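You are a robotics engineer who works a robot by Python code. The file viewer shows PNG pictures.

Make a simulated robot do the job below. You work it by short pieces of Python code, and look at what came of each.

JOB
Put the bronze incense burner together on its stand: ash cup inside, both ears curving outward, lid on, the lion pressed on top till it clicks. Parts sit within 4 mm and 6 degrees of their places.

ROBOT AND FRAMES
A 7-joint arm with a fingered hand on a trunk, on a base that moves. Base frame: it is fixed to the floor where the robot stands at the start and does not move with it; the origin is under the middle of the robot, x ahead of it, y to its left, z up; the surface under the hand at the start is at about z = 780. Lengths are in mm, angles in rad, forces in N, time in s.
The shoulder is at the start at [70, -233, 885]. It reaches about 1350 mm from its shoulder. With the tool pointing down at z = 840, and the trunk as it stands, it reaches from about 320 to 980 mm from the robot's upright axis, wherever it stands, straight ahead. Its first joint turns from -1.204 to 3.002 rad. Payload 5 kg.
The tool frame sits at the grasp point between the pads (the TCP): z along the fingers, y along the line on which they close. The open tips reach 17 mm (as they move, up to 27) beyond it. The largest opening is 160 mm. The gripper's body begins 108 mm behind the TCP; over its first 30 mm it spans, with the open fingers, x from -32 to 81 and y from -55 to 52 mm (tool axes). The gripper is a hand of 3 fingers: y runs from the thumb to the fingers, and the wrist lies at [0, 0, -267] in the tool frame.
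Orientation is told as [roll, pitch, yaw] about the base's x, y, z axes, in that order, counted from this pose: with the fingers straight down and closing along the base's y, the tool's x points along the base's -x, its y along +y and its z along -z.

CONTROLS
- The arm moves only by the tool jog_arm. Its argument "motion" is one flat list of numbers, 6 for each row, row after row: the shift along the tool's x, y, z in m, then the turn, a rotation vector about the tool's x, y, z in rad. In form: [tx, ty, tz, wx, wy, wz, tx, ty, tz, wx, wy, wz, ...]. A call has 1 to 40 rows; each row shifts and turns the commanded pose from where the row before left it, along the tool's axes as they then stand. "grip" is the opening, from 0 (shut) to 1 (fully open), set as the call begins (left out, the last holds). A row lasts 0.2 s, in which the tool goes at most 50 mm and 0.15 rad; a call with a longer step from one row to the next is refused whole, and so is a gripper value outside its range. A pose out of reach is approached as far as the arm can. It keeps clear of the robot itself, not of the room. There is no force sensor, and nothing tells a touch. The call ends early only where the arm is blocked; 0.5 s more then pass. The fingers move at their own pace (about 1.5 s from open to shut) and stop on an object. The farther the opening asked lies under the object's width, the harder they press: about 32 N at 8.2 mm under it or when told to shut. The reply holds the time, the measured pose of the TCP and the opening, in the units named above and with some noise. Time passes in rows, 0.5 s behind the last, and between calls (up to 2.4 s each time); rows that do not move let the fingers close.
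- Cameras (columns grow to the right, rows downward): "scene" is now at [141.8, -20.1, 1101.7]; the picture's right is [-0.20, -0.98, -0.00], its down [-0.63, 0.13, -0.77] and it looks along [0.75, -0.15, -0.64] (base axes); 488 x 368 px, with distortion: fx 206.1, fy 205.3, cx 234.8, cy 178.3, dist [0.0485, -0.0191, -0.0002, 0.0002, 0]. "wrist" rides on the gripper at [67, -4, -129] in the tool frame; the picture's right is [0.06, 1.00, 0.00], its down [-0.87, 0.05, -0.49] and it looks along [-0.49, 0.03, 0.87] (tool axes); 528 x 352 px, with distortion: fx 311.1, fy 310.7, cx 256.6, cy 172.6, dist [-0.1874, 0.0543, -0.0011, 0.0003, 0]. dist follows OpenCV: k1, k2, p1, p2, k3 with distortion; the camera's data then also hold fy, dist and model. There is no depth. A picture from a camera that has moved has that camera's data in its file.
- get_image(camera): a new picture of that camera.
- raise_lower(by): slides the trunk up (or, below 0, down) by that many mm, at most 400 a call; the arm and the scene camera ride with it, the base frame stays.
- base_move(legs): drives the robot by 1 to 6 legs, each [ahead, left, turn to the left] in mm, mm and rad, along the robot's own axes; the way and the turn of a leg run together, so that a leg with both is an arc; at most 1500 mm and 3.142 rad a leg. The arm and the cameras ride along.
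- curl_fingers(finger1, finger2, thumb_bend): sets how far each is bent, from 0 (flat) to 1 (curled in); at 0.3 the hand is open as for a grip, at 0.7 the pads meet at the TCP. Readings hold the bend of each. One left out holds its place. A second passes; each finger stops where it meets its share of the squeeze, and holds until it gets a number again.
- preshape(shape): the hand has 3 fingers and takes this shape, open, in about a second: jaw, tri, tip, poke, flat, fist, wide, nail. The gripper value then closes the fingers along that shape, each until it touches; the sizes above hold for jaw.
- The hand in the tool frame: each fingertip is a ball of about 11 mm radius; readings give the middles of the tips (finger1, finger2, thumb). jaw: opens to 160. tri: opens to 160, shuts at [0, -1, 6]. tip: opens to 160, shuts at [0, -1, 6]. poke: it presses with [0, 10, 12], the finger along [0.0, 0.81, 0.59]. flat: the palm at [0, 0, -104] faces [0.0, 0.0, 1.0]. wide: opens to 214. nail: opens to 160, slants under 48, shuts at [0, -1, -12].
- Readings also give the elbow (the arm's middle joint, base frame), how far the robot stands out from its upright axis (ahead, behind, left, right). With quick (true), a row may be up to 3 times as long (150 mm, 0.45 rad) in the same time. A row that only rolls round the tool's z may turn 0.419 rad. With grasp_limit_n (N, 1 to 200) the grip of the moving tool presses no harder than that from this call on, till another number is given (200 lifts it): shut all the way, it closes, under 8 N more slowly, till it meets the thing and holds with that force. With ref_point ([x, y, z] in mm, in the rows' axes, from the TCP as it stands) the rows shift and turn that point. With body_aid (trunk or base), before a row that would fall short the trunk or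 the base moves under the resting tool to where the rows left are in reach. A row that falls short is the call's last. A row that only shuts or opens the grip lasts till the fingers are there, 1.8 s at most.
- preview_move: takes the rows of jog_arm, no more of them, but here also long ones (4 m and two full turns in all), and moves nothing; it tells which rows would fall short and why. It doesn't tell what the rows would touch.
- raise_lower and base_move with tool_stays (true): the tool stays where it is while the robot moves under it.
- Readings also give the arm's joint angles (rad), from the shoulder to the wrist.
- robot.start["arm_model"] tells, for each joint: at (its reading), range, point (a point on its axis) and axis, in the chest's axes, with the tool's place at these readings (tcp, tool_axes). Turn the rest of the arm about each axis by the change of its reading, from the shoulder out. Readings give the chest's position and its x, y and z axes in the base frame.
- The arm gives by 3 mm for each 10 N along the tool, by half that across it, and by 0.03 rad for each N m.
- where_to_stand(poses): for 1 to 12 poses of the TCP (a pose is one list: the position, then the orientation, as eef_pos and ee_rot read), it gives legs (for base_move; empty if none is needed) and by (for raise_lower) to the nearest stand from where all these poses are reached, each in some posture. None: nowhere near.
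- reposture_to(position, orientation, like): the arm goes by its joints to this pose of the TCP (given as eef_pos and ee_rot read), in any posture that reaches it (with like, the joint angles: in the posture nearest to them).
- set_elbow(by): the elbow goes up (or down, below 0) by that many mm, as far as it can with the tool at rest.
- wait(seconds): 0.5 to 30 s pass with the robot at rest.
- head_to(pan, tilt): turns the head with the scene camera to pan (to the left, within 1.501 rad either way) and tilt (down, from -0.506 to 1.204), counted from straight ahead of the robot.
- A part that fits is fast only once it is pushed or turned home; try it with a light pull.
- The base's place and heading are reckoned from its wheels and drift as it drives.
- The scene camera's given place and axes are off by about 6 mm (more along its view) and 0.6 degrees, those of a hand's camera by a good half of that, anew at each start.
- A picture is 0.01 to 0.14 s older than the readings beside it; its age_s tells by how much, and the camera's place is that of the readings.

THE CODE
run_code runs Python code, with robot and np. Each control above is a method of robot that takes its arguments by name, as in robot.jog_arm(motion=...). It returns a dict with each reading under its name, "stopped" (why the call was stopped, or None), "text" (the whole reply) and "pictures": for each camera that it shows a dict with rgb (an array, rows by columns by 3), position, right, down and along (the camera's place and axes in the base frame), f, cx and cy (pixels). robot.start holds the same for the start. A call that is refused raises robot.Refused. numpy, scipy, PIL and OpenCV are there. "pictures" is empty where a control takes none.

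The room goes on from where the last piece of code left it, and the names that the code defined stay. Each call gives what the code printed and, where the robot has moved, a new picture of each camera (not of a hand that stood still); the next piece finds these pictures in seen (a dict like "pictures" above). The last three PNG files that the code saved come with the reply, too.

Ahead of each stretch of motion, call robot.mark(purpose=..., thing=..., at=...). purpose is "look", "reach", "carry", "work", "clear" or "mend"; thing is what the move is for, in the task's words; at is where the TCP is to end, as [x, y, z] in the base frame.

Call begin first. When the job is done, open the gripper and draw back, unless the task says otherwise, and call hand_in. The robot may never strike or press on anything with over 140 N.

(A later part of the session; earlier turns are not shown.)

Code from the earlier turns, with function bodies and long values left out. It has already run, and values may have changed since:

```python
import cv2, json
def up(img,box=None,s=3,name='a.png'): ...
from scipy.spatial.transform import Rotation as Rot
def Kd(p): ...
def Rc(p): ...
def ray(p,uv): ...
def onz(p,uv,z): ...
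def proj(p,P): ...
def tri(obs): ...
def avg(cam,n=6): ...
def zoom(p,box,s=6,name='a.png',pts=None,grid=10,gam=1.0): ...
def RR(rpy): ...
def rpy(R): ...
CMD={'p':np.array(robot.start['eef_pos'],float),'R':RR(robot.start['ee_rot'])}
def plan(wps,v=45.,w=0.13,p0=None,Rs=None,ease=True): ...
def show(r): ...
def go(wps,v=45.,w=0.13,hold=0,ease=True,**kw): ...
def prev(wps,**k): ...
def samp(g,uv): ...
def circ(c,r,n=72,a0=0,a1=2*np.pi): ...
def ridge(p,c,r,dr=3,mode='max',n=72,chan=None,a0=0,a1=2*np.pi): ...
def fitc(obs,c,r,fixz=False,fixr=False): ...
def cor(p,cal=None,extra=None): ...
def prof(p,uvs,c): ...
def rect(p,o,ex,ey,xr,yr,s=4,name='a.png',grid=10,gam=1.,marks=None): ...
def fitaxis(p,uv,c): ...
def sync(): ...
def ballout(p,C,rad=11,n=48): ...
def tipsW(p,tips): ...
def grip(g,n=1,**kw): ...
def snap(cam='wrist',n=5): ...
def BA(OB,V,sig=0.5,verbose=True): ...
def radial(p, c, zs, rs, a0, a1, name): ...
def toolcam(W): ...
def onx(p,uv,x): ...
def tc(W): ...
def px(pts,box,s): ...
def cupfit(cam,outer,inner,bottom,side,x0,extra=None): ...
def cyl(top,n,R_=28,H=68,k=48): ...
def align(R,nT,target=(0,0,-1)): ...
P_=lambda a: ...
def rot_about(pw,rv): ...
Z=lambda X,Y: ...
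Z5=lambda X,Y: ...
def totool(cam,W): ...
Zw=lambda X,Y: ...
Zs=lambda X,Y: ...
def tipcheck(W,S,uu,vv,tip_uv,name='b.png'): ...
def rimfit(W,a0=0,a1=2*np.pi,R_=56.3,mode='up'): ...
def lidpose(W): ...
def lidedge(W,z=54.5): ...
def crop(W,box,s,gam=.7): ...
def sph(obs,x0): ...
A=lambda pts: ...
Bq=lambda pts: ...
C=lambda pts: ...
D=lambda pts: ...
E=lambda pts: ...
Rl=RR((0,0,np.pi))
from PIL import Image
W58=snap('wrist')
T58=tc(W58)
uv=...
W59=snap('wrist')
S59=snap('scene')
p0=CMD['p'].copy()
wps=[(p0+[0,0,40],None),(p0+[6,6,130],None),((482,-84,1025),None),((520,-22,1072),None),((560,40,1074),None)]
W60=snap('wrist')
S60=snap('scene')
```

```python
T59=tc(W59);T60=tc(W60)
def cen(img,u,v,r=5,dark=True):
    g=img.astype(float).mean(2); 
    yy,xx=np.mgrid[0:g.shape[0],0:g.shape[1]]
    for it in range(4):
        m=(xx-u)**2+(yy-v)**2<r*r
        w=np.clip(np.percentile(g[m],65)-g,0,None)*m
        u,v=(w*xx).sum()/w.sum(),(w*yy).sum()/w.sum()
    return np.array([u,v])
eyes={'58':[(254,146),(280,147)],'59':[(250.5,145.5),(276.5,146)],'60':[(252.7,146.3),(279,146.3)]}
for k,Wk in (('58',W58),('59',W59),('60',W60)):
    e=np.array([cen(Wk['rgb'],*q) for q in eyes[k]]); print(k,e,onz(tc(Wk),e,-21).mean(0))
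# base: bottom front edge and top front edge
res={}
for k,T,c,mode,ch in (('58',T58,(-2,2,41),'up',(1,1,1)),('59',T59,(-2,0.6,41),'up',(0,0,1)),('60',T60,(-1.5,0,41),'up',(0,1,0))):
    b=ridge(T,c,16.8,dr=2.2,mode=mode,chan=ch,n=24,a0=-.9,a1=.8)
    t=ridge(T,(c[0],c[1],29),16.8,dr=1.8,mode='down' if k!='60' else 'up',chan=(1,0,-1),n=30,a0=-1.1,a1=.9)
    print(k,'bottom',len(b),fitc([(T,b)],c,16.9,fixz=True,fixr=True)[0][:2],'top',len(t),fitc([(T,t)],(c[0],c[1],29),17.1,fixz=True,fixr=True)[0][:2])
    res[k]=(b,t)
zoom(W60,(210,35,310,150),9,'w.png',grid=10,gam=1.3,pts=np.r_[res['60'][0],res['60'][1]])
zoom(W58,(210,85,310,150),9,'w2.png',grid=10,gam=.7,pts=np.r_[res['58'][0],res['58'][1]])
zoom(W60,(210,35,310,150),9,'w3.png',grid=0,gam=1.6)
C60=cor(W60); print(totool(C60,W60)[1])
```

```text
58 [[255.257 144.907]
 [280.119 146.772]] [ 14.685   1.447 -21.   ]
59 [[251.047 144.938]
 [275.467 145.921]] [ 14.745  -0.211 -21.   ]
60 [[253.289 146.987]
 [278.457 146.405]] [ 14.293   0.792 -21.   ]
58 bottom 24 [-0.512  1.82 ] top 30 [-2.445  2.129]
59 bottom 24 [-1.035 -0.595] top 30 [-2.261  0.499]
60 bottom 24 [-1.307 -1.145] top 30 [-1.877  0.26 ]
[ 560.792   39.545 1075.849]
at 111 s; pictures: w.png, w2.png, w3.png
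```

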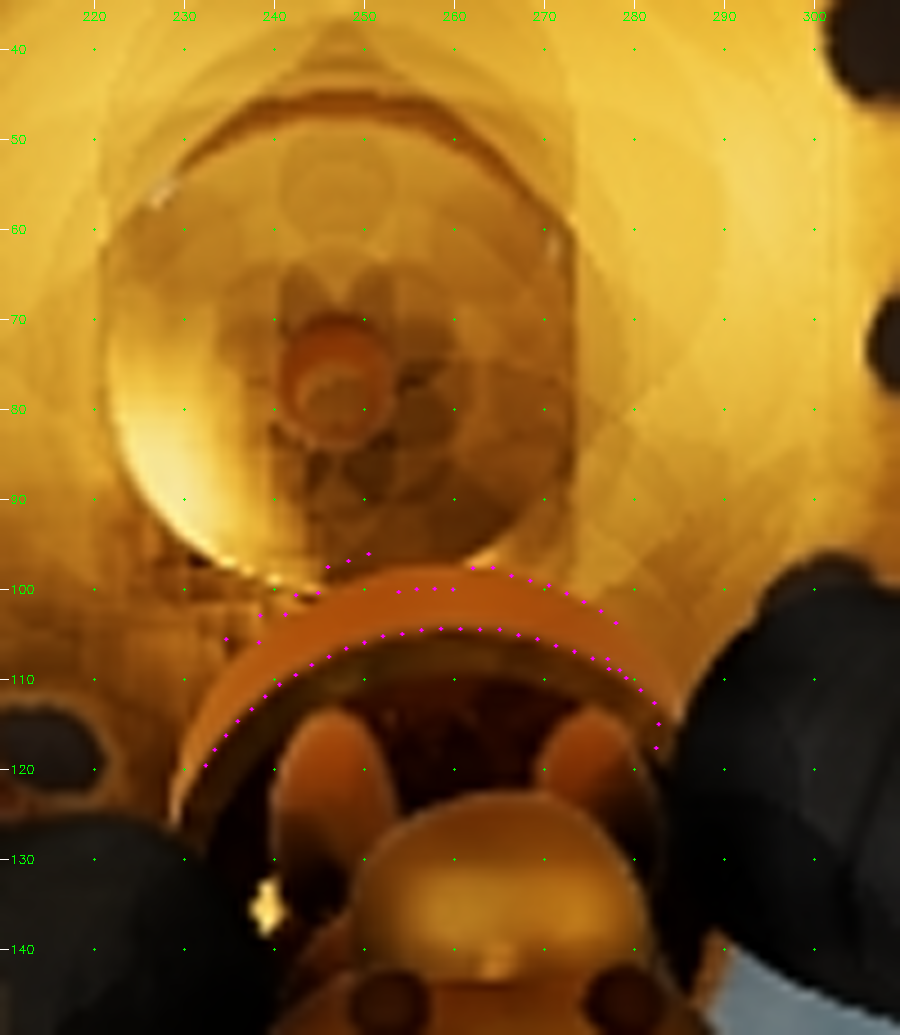

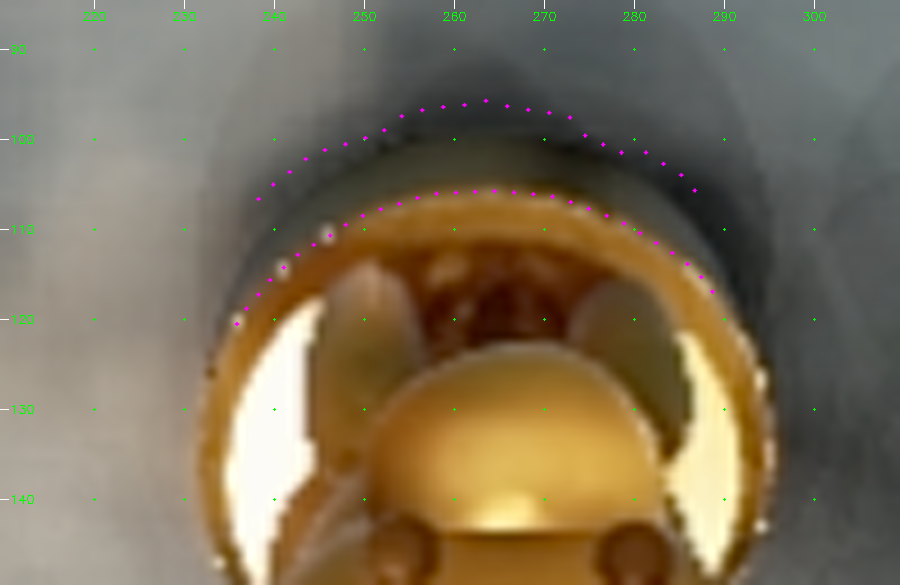

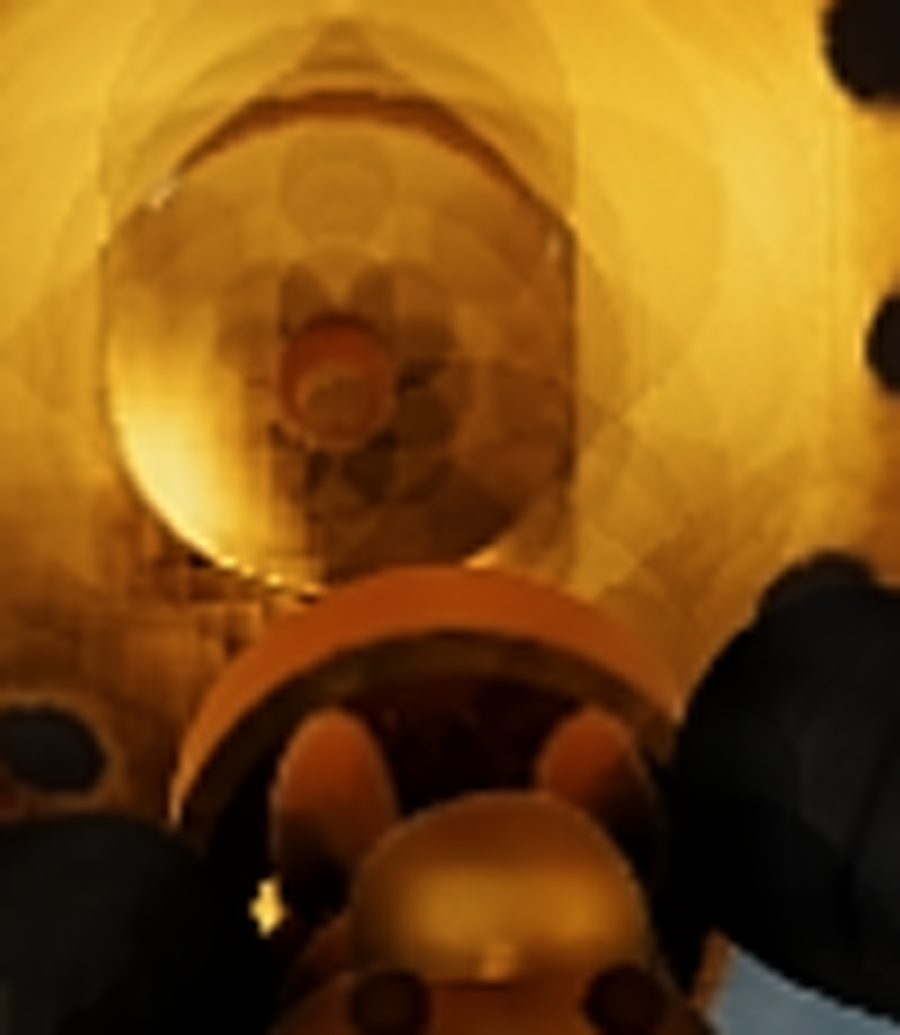

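```python
def pp(pts,box=(210,35),s=9): 
    pts=np.array(pts,float); return np.c_[box[0]+(pts[:,0]+.5)/s-.5,box[1]+(pts[:,1]+.5)/s-.5]
bot=pp([(172,810),(185,750),(225,680),(280,620),(350,580),(430,565),(510,572),(580,600),(640,650),(682,705)])
top=pp([(188,820),(215,765),(270,700),(340,655),(440,630),(540,640),(610,675),(655,720)])
kn=pp([(105,380),(120,445),(165,520),(240,570),(310,592),(470,565),(540,500),(574,380),(560,280),(490,185),(420,135),(335,118),(250,135),(180,180),(125,255)])
for z in (39,41): print('bot',z,fitc([(T60,bot)],(-1,0,z),17,fixz=True,fixr=True),fitc([(T60,bot)],(-1,0,z),17,fixz=True)[0])
for z in (27,29): print('top',z,fitc([(T60,top)],(-1,0,z),17,fixz=True,fixr=True))
zk=1075.85-1005
print('knob',fitc([(T60,kn)],(19,-10,zk),16.8,fixz=True), fitc([(T60,kn)],(19,-10,zk),17.0,fixr=True))
print('peg top',onz(T60,pp([(335,402)]),zk-10),'peg base',onz(T60,pp([(335,368)]),zk))
print('world knob',fitc([(C60,kn)],(580,50,1005),16.8,fixz=True))
# head silhouettes
for k,Wk in (('58',W58),('59',W59),('60',W60)):
    g=Wk['rgb'].astype(float); 
    from scipy.ndimage import shift as ndshift
    ref=W58['rgb'].astype(np.float32); cur=Wk['rgb'].astype(np.float32)
    def m(box):
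        x0,y0,x1,y1=box
        f=lambda im:cv2.resize(im[...,0]-im[...,2],None,fx=6,fy=6,interpolation=cv2.INTER_CUBIC)
        a=f(ref[y0:y1,x0:x1]); b=f(cur[y0-7:y1+7,x0-7:x1+7])
        r=cv2.matchTemplate(b,a,cv2.TM_CCOEFF_NORMED); j,i=np.unravel_index(r.argmax(),r.shape); return (round(i/6-7,2),round(j/6-7,2),round(float(r.max()),2))
    print(k,'L ear',m((229,178,246,197)),'R ear',m((285,178,302,197)),'eyeL',m((248,140,261,153)),'eyeR',m((274,141,286,154)))
zoom(S60,(130,35,175,95),16,'s.png',grid=5,gam=.8)
```

```text
bot 39 (array([-1.005, -0.325, 39.   , 17.   ]), np.float64(0.1318158959751763)) [-0.754 -0.398 39.    16.794]
bot 41 (array([-1.521, -0.331, 41.   , 17.   ]), np.float64(0.10052653418196478)) [-1.517 -0.332 41.    16.997]
top 27 (array([-1.453,  0.511, 27.   , 17.   ]), np.float64(0.18862133862829467))
top 29 (array([-2.037,  0.501, 29.   , 17.   ]), np.float64(0.1497695287496299))
knob (array([21.091, -8.822, 70.85 , 16.659]), np.float64(0.1889540102688585)) (array([20.26 , -8.879, 74.825, 17.   ]), np.float64(0.19523380382507582))
peg top [20.686 -8.847 60.85 ] peg base [20.863 -9.129 70.85 ]
world knob (array([ 581.933,   48.427, 1004.716,   16.66 ]), np.float64(0.1874855487813143))
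58 L ear (np.float64(0.0), np.float64(0.0), 1.0) R ear (np.float64(0.0), np.float64(0.0), 1.0) eyeL (np.float64(0.0), np.float64(0.0), 1.0) eyeR (np.float64(0.0), np.float64(0.0), 1.0)
59 L ear (np.float64(-2.5), np.float64(-0.33), 0.98) R ear (np.float64(-3.33), np.float64(-0.83), 0.99) eyeL (np.float64(-3.83), np.float64(-0.67), 0.97) eyeR (np.float64(-3.83), np.float64(-1.0), 0.97)
60 L ear (np.float64(0.67), np.float64(0.83), 0.98) R ear (np.float64(0.5), np.float64(-1.0), 0.99) eyeL (np.float64(-1.0), np.float64(0.67), 0.79) eyeR (np.float64(-1.33), np.float64(-0.67), 0.94)
at 111 s; pictures: s.png
```

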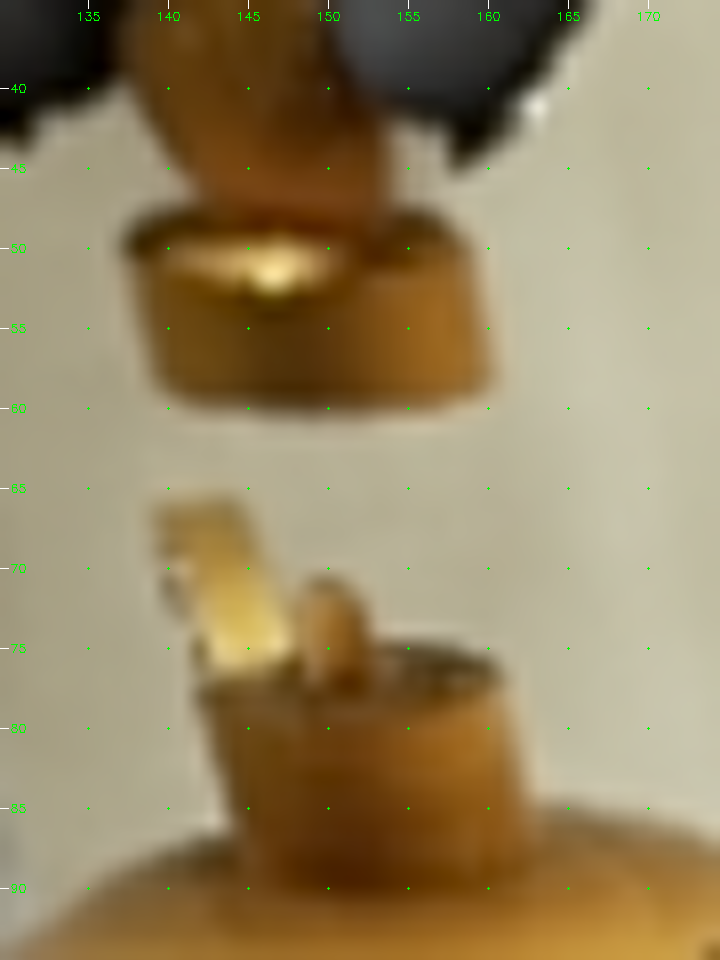

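```python
nT=np.array([0.012,-0.042,1.]);nT/=np.linalg.norm(nT)
bL=np.array([-1.5,-0.33,41.])
KC=CMD['p']+CMD['R']@np.array([21.0,-8.9,70.85])
a=CMD['R']@nT; ax=np.cross(a,[0,0,-1.]); RL=Rot.from_rotvec(ax/np.linalg.norm(ax)*np.arcsin(np.linalg.norm(ax))).as_matrix()@CMD['R']
print(RL@nT,KC)
tg=KC+[0,0,14.5]-RL@bL; print(tg)
robot.mark(purpose='carry',thing='lion',at=[float(x) for x in tg])
go([(tg+[-3,-1,6],RL),(tg,RL)],v=9,hold=1)
W61=snap('wrist'); S61=snap('scene')
zoom(W61,(210,60,310,150),9,'w.png',grid=0,gam=1.2)
zoom(S61,(130,40,175,95),16,'s.png',grid=5,gam=.8)
print(totool(cor(W61),W61)[1])
```

```text
[ 0. -0. -1.] [ 581.     48.9  1003.15]
[ 582.992   50.29  1058.607]
t 112.8 stop None pos [581.6, 49.6, 1059.2] rot [0.039, -0.008, 3.142] w 20.1 bend [0.65, 0.65, 0.65] 
 tips [[14.9, 19.3, 6.0], [-14.8, 19.9, 5.6], [-0.1, -19.6, 4.6]] 
 q [2.773, 0.154, -2.077, 1.689, -1.281, 1.141, -1.782] elbow [287.8, -287.3, 1399.9] trunk [-275.0, 665.0] base [-4.7, -1.0, 0.002]
 err [-1.392 -0.69   0.593] [ 0.003 -0.004  0.001]
[ 584.4     50.156 1059.693]
at 113 s; pictures: scene, wrist, w.png, s.png
```

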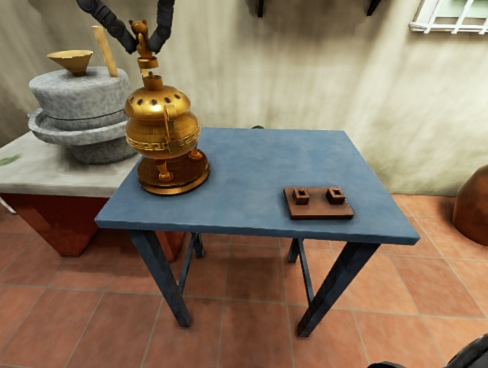

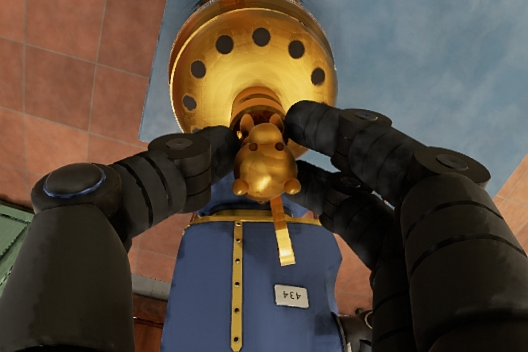

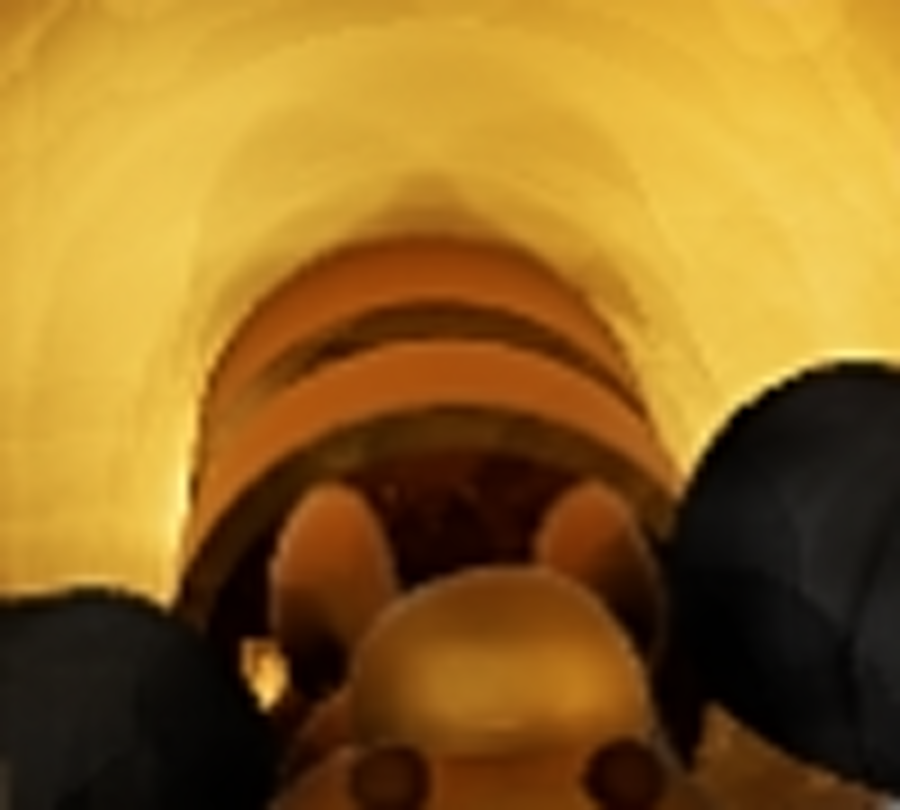

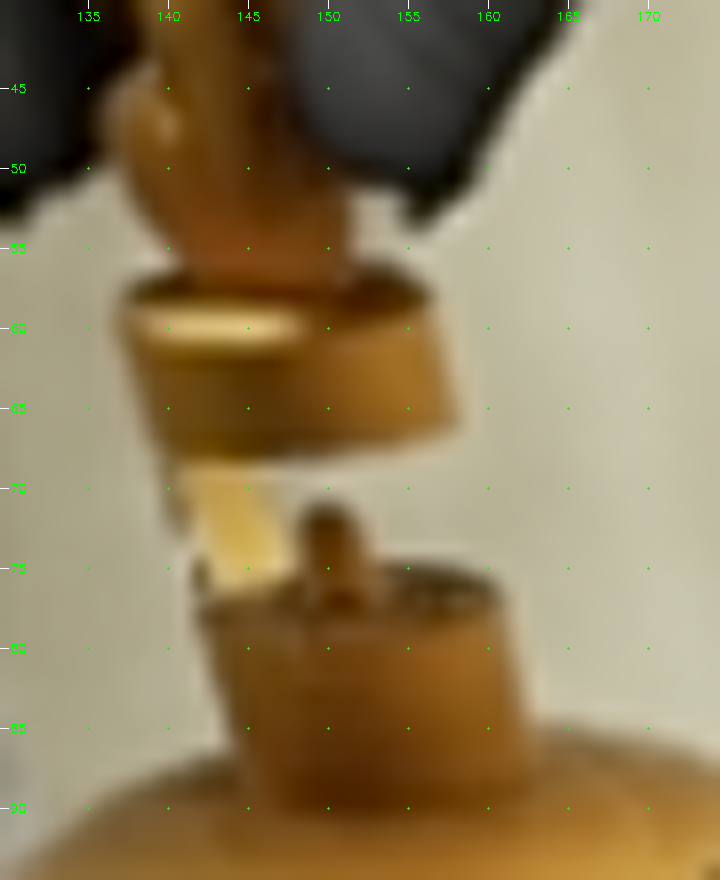

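```python
C61=cor(W61);T61=tc(W61);_,pT,RT=totool(C61,W61)
k61=pp([(250,392),(285,355),(350,318),(430,302),(500,310),(560,340),(620,390)],(210,60))
kb61=pp([(208,385),(240,320),(300,268),(370,241),(430,236),(500,245),(560,280),(610,335)],(210,60))
b61=pp([(250,415),(300,372),(370,345),(440,338),(520,350),(590,385),(645,425)],(210,60))
pb=pT+RT@bL; print('pred base',pb)
print('lion',fitc([(C61,b61)],pb,17,fixz=True,fixr=True))
print('knob',fitc([(C61,k61)],(582,48.4,1004.8),16.8,fixz=True,fixr=True))
print('knob foot',fitc([(C61,kb61)],(582,48.4,985),16.8,fixz=True,fixr=True))
CS=cor(S61); d=np.array([579.6,49.5,0])-CS['position']*[1,1,0]; d/=np.linalg.norm(d); ex=np.array([d[1],-d[0],0])
im=rect(CS,(579.6,49.5,1005),ex,(0,0,-1),(-35,35),(-60,30),s=11,name='s.png',grid=5,gam=.8)
```

```text
pred base [ 582.578   48.869 1018.724]
lion (array([ 582.776,   49.251, 1018.724,   17.   ]), np.float64(0.1472197352817446))
knob (array([ 581.149,   48.773, 1004.8  ,   16.8  ]), np.float64(0.21712217299451098))
knob foot (array([580.88 ,  48.855, 985.   ,  16.8  ]), np.float64(0.09552776986110523))
at 113 s; pictures: s.png
```

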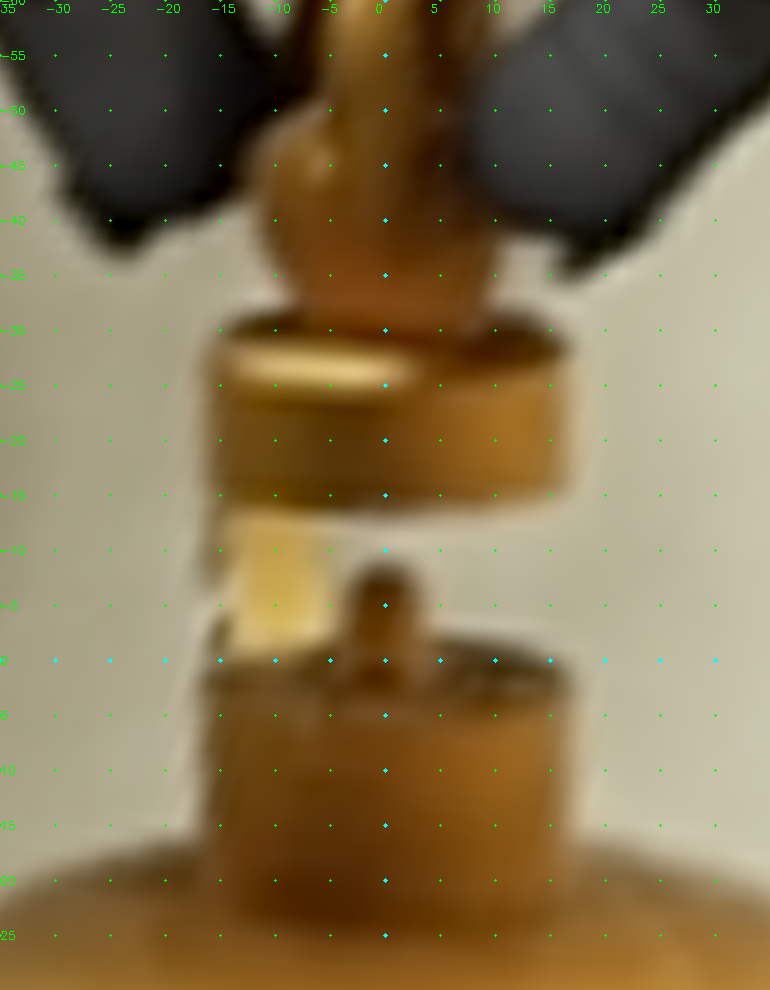

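```python
p1=CMD['p']+np.array([-1.9,-0.35,0])
robot.mark(purpose='carry',thing='lion',at=[float(x) for x in p1+[0,0,-11]])
go([(p1+[0,0,-3],None),(p1+[0,0,-11],None)],v=3,hold=1)
W62=snap('wrist'); S62=snap('scene')
zoom(W62,(210,60,310,150),9,'w.png',grid=0,gam=1.2)
im=rect(cor(S62),(579.6,49.5,1005),ex,(0,0,-1),(-35,35),(-60,30),s=11,name='s.png',grid=5,gam=.8)
print(totool(cor(W62),W62)[1])
```

```text
t 114.5 stop None pos [580.5, 51.0, 1049.3] rot [0.039, -0.01, 3.142] w 20.1 bend [0.65, 0.65, 0.65] 
 tips [[14.9, 19.3, 6.0], [-14.8, 19.9, 5.6], [-0.1, -19.6, 4.6]] 
 q [2.758, 0.166, -2.059, 1.712, -1.272, 1.121, -1.754] elbow [296.8, -293.9, 1396.8] trunk [-275.0, 665.0] base [-4.7, -1.0, 0.002]
 err [-0.592  1.06   1.693] [ 0.003 -0.002  0.001]
[ 582.937   50.998 1048.263]
at 115 s; pictures: scene, wrist, w.png, s.png
```

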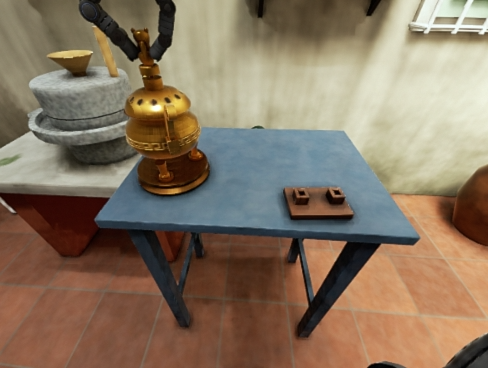

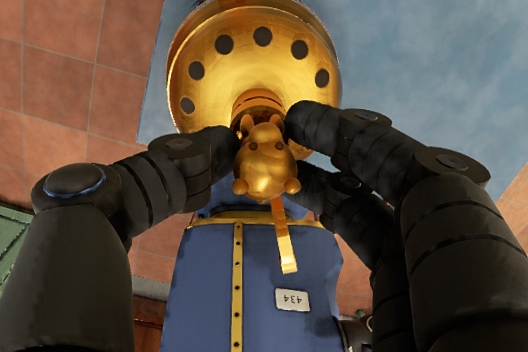

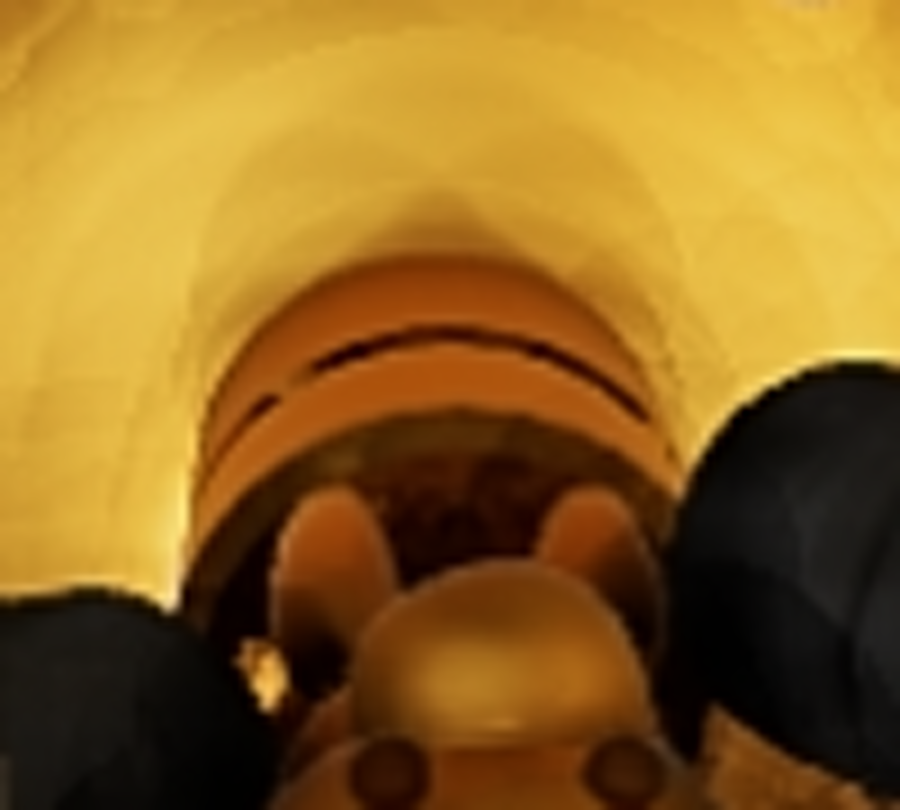

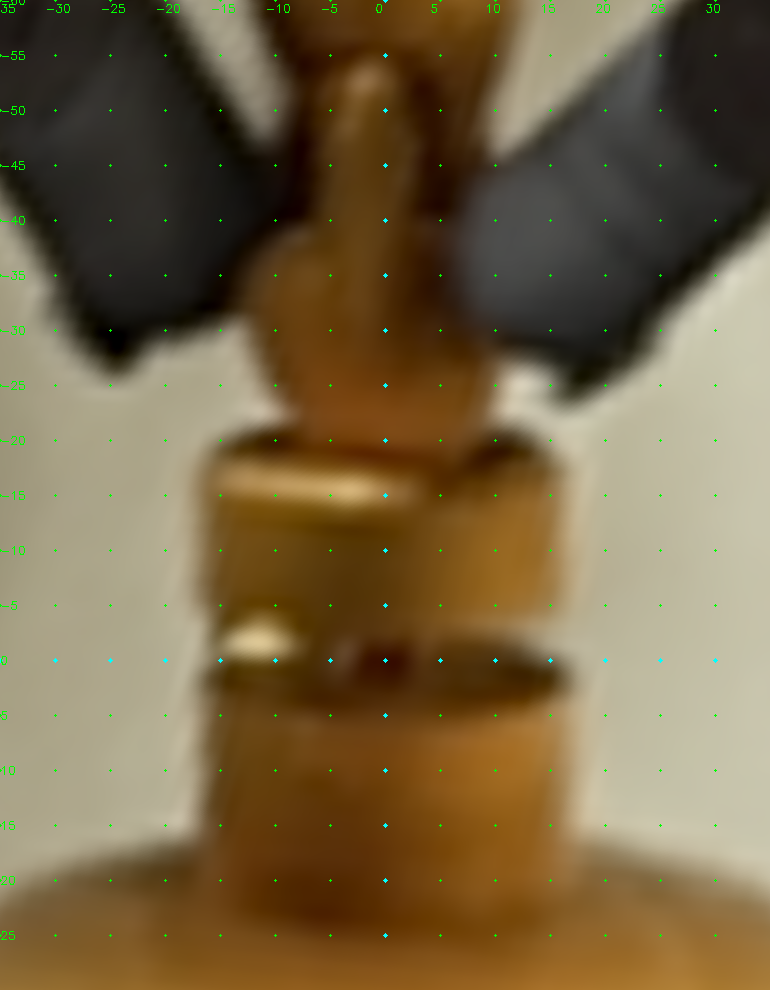

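```python
p2=CMD['p']+np.array([0,-0.3,0])
robot.mark(purpose='work',thing='lion',at=[float(x) for x in p2+[0,0,-6]])
go([(p2+[0,0,-16],None)],v=3,hold=2,grip=0.0,grasp_limit_n=200)
W63=snap('wrist'); S63=snap('scene')
zoom(W63,(210,60,310,210),6,'w.png',grid=0,gam=1.2)
im=rect(cor(S63),(579.6,49.5,1005),ex,(0,0,-1),(-35,35),(-60,30),s=11,name='s.png',grid=5,gam=.8)
print(totool(cor(W63),W63)[1])
```

```text
t 116.4 stop None pos [579.8, 50.7, 1041.5] rot [0.039, -0.007, 3.14] w 21.1 bend [0.65, 0.65, 0.65] 
 tips [[14.8, 20.8, 6.5], [-14.8, 19.9, 5.6], [0.6, -19.6, 3.4]] 
 q [2.744, 0.175, -2.047, 1.726, -1.264, 1.101, -1.731] elbow [302.6, -297.8, 1392.3] trunk [-275.0, 665.0] base [-4.7, -1.0, 0.002]
 err [-1.292  1.06   9.893] [ 0.003 -0.005 -0.001]
[ 582.642   50.307 1041.19 ]
at 116 s; pictures: scene, wrist, w.png, s.png
```

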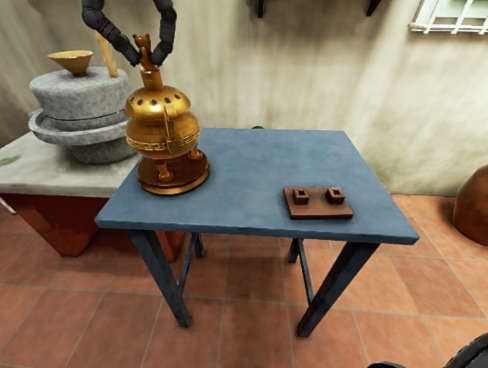

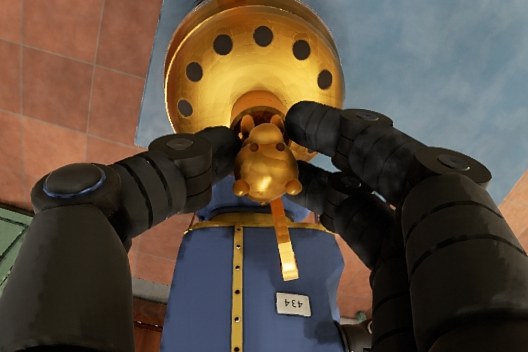

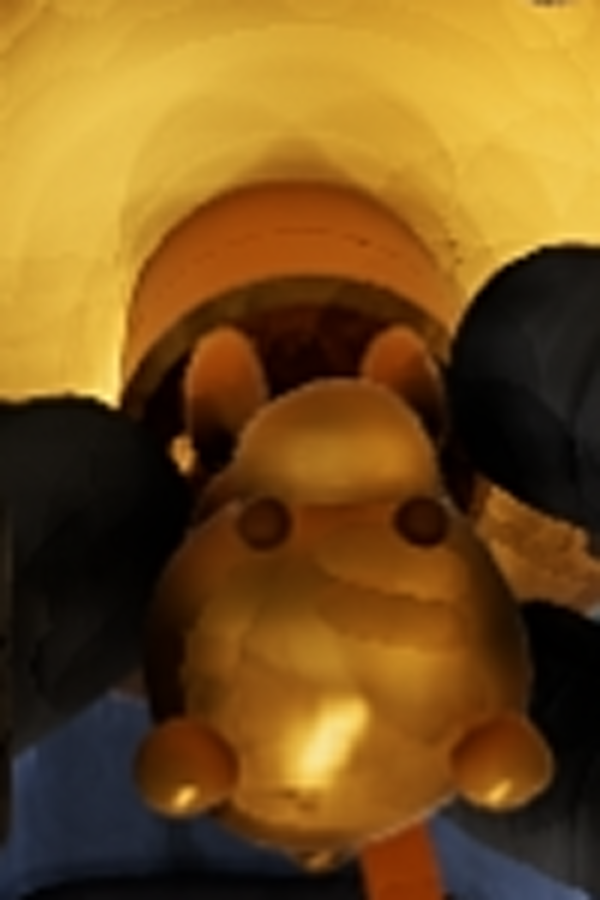

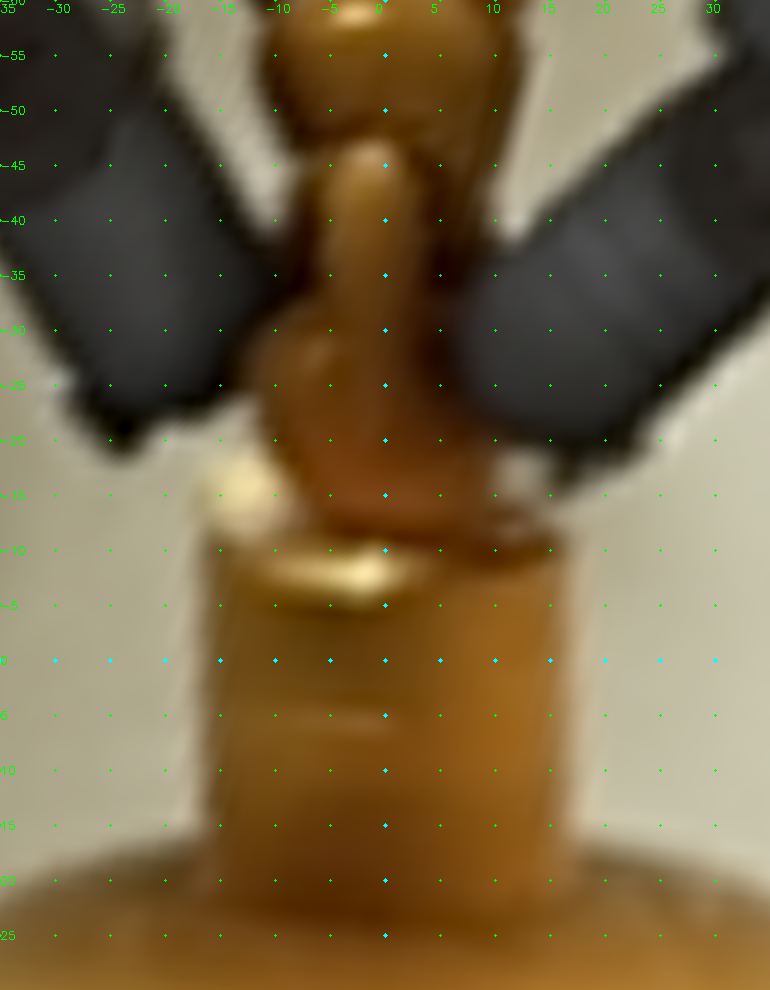

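```python
p3=CMD['p'].copy()
robot.mark(purpose='work',thing='lion',at=[float(x) for x in p3+[0,0,13]])
go([(p3+[0,0,13],None)],v=4,hold=1)
W64=snap('wrist'); S64=snap('scene')
zoom(W64,(210,60,310,210),6,'w.png',grid=0,gam=1.2)
a=rect(cor(S63),(579.6,49.5,1005),ex,(0,0,-1),(-85,85),(-40,80),s=5,name=None,grid=10,gam=.8)
b=rect(cor(S64),(579.6,49.5,1005),ex,(0,0,-1),(-85,85),(-40,80),s=5,name=None,grid=10,gam=.8)
Image.fromarray(np.r_[a,b]).save('s.png')
print(totool(cor(W64),W64)[1])
```

```text
t 117.9 stop None pos [579.8, 50.1, 1045.1] rot [0.039, -0.008, 3.142] w 20.3 bend [0.65, 0.65, 0.65] 
 tips [[14.8, 20.8, 6.5], [-14.8, 19.9, 5.6], [0.6, -19.6, 3.4]] 
 q [2.751, 0.171, -2.053, 1.719, -1.269, 1.11, -1.742] elbow [299.2, -295.2, 1397.0] trunk [-275.0, 665.0] base [-4.7, -1.0, 0.002]
 err [-1.292  0.46   0.493] [ 0.003 -0.004  0.001]
[ 582.518   50.759 1045.068]
at 118 s; pictures: scene, wrist, w.png, s.png
```

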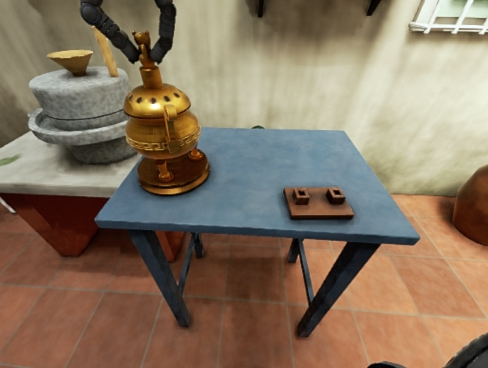

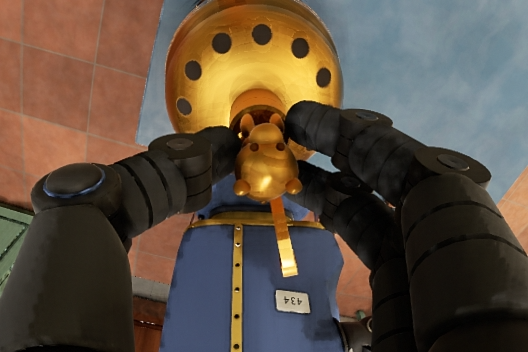

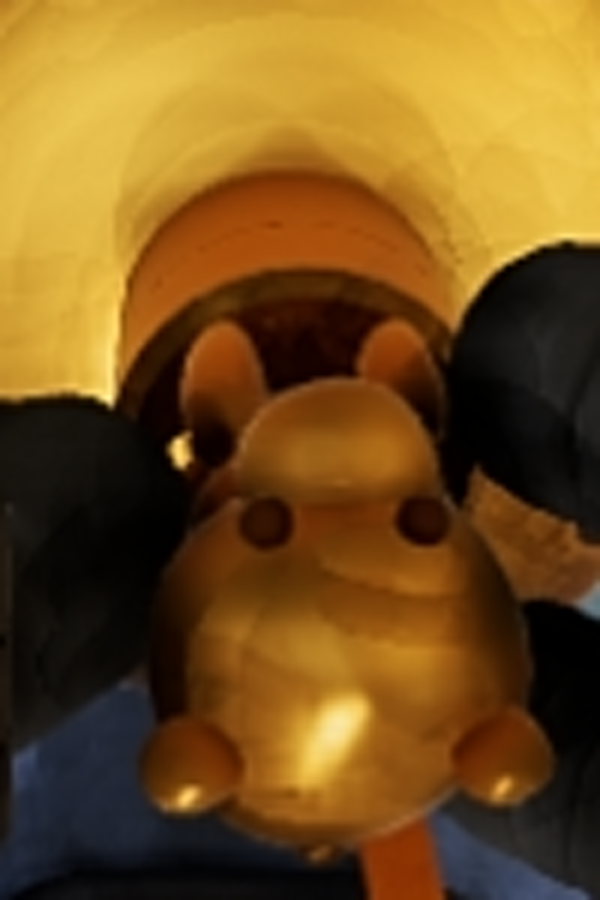

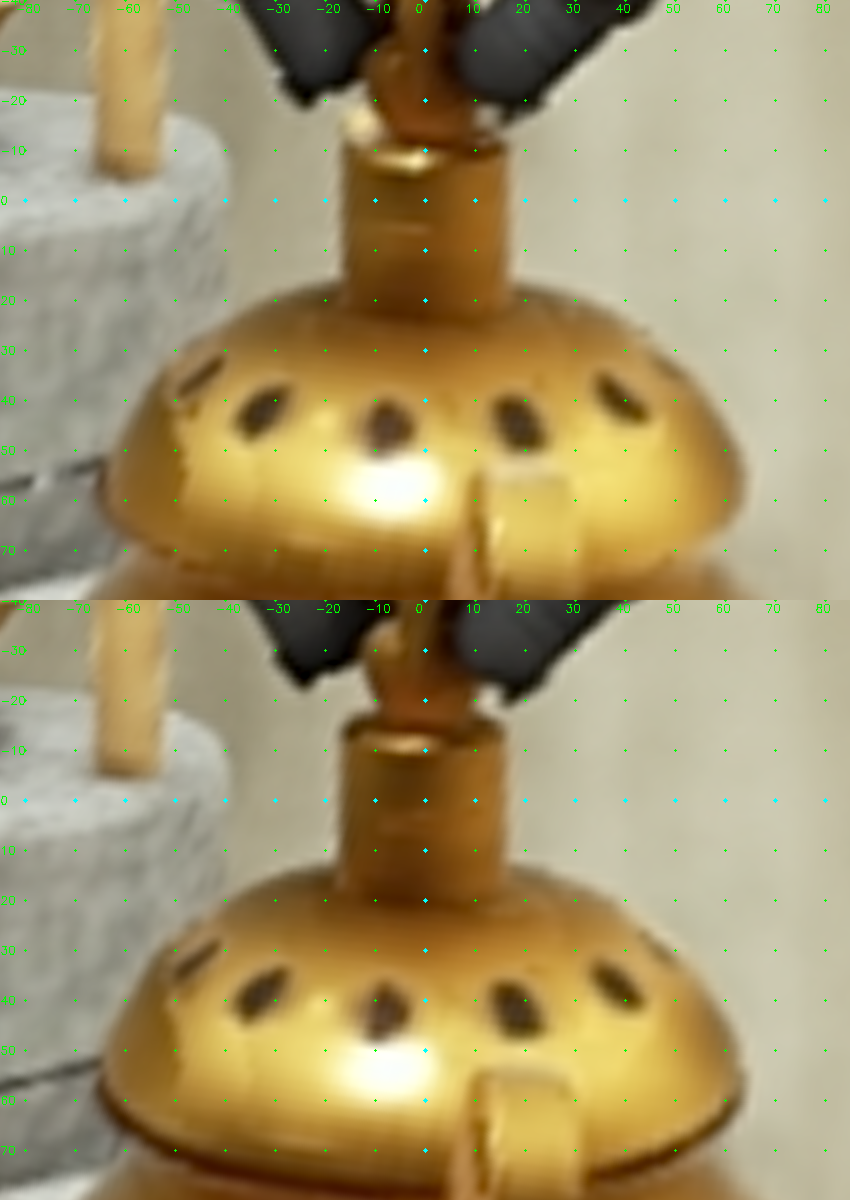

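```python
p4=CMD['p'].copy()
robot.mark(purpose='work',thing='lid',at=[float(x) for x in p4+[0,0,-3]])
go([(p4+[0,0,-6],None)],v=3,hold=1)
S65=snap('scene'); W65=snap('wrist')
a=rect(cor(S61),(579.6,49.5,1005),ex,(0,0,-1),(-85,85),(-20,95),s=5,name=None,grid=10,gam=.8)
b=rect(cor(S65),(579.6,49.5,1005),ex,(0,0,-1),(-85,85),(-20,95),s=5,name=None,grid=10,gam=.8)
Image.fromarray(np.r_[a,b]).save('s.png')
```

```text
t 118.7 stop None pos [580.6, 50.3, 1042.2] rot [0.043, -0.009, 3.142] w 20.3 bend [0.65, 0.65, 0.65] 
 tips [[14.8, 20.8, 6.5], [-14.8, 19.9, 5.6], [0.6, -19.6, 3.4]] 
 q [2.754, 0.169, -2.059, 1.728, -1.25, 1.11, -1.728] elbow [299.7, -294.0, 1396.1] trunk [-275.0, 665.0] base [-4.7, -1.0, 0.002]
 err [-0.492  0.66   3.593] [-0.001 -0.003  0.001]
at 119 s; pictures: scene, wrist, s.png
```

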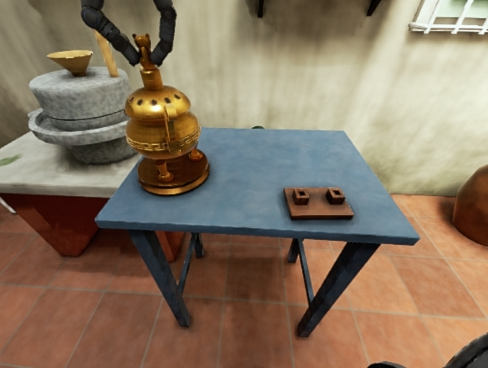

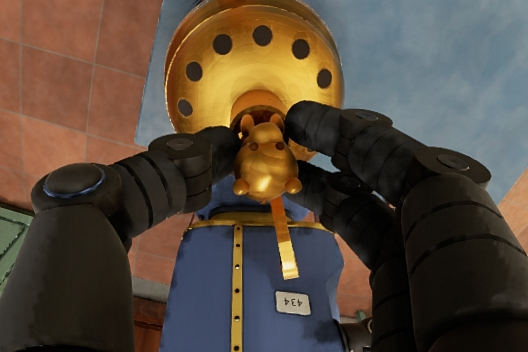

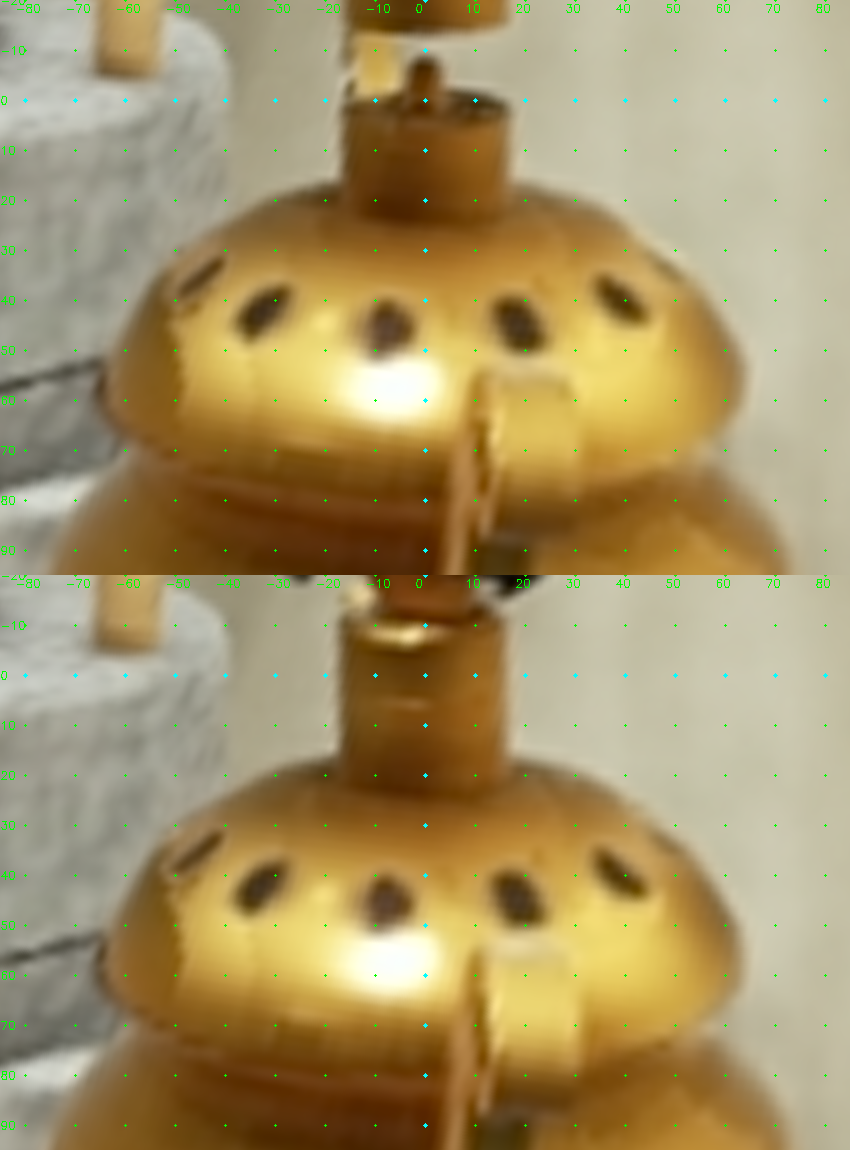

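```python
p5=CMD['p'].copy()
end=np.array([480.,-70.,1135.])
wps=[(p5+[0,0,45],None),(p5+[-8,-8,85],Rl),(end,Rl)]
prev(wps)
robot.mark(purpose='clear',thing='lion',at=[float(x) for x in end])
grip(0.5)
go(wps,v=32)
S66=snap('scene'); W66=snap('wrist')
zoom(S66,(100,20,230,205),5,'s.png',grid=0,gam=.8)
Image.fromarray(np.clip(W66['rgb'],0,255).astype(np.uint8)).resize((1056,704),Image.LANCZOS).save('w.png')
```

```text
would fall short: row 2 (row 2: joint 1, 5 at its end (1 is at the shoulder); short by 6.0 mm and 0.0 rad; the last pose is in reach with the trunk moved by 50.0 mm; with body_aid the robot looks for a place from which the rows are in reach)
fingertips at the last pose, as now bent (base frame): [[494.0, -90.0, 1131.0], [464.0, -89.0, 1131.0], [479.0, -50.0, 1133.0]]
t 120.3 stop None pos [579.3, 50.8, 1040.2] rot [0.04, -0.009, 3.14] w 79.7 bend [0.5, 0.5, 0.49] 
 tips [[14.3, 50.2, 6.9], [-15.7, 50.5, 6.8], [0.4, -52.3, 5.3]] 
 q [2.751, 0.173, -2.056, 1.733, -1.248, 1.105, -1.723] elbow [299.3, -296.7, 1394.5] trunk [-275.0, 665.0] base [-4.7, -1.0, 0.002]
t 122.7 stop None pos [484.6, -63.5, 1135.2] rot [-0.006, 0.001, -3.141] w 79.8 bend [0.5, 0.5, 0.49] 
 tips [[14.3, 50.2, 6.9], [-15.7, 50.5, 6.8], [0.4, -52.3, 5.3]] 
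 q [2.965, 0.349, -2.091, 1.824, -1.452, 1.243, -1.963] elbow [183.3, -394.9, 1413.9] trunk [-275.0, 665.0] base [-4.7, -1.0, 0.002]
 err [4.6 6.5 0.2] [ 0.006 -0.001  0.001]
at 123 s; pictures: scene, wrist, s.png, w.png
```

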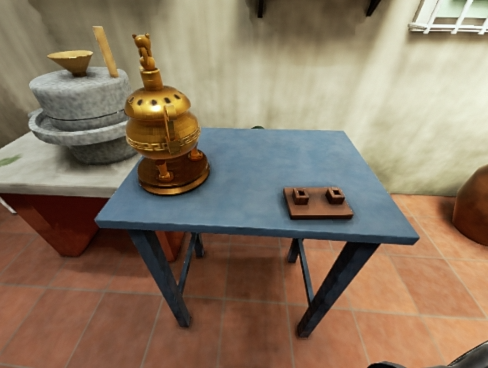

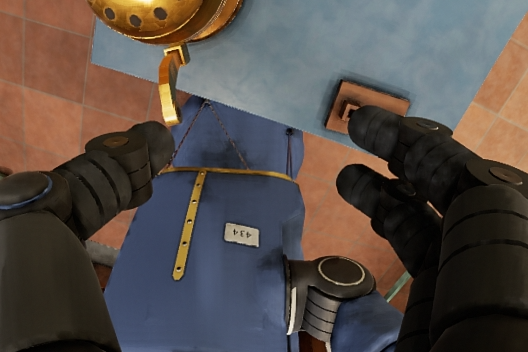

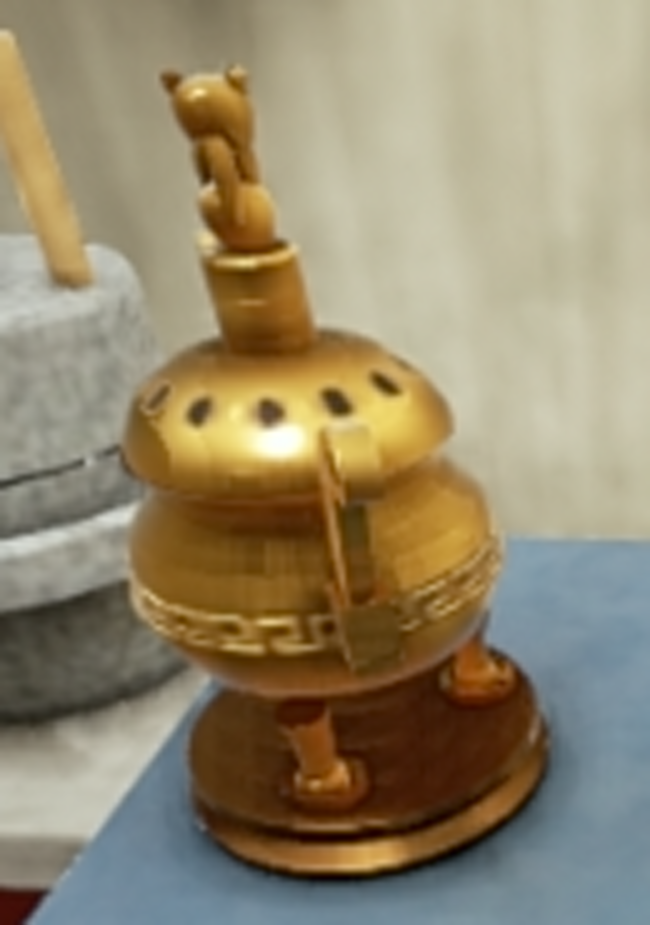

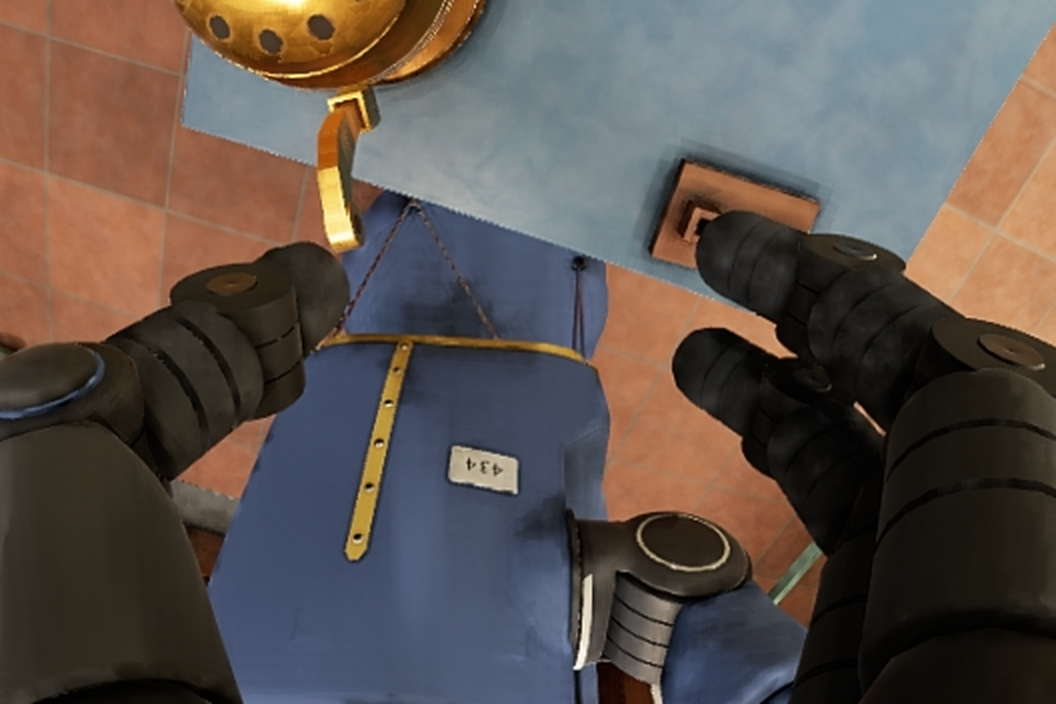

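```python
a=rect(cor(S61),(579.6,49.5,1005),ex,(0,0,-1),(-110,110),(-85,290),s=2.5,name=None,grid=20,gam=.8)
b=rect(cor(S66),(579.6,49.5,1005),ex,(0,0,-1),(-110,110),(-85,290),s=2.5,name=None,grid=20,gam=.8)
Image.fromarray(np.concatenate([a,b],1)).save('s.png')
rect(cor(S66),(579.6,49.5,1005),ex,(0,0,-1),(-70,70),(-80,85),s=6,name='s2.png',grid=10,gam=.8);
```

```text
at 123 s; pictures: s.png, s2.png
```

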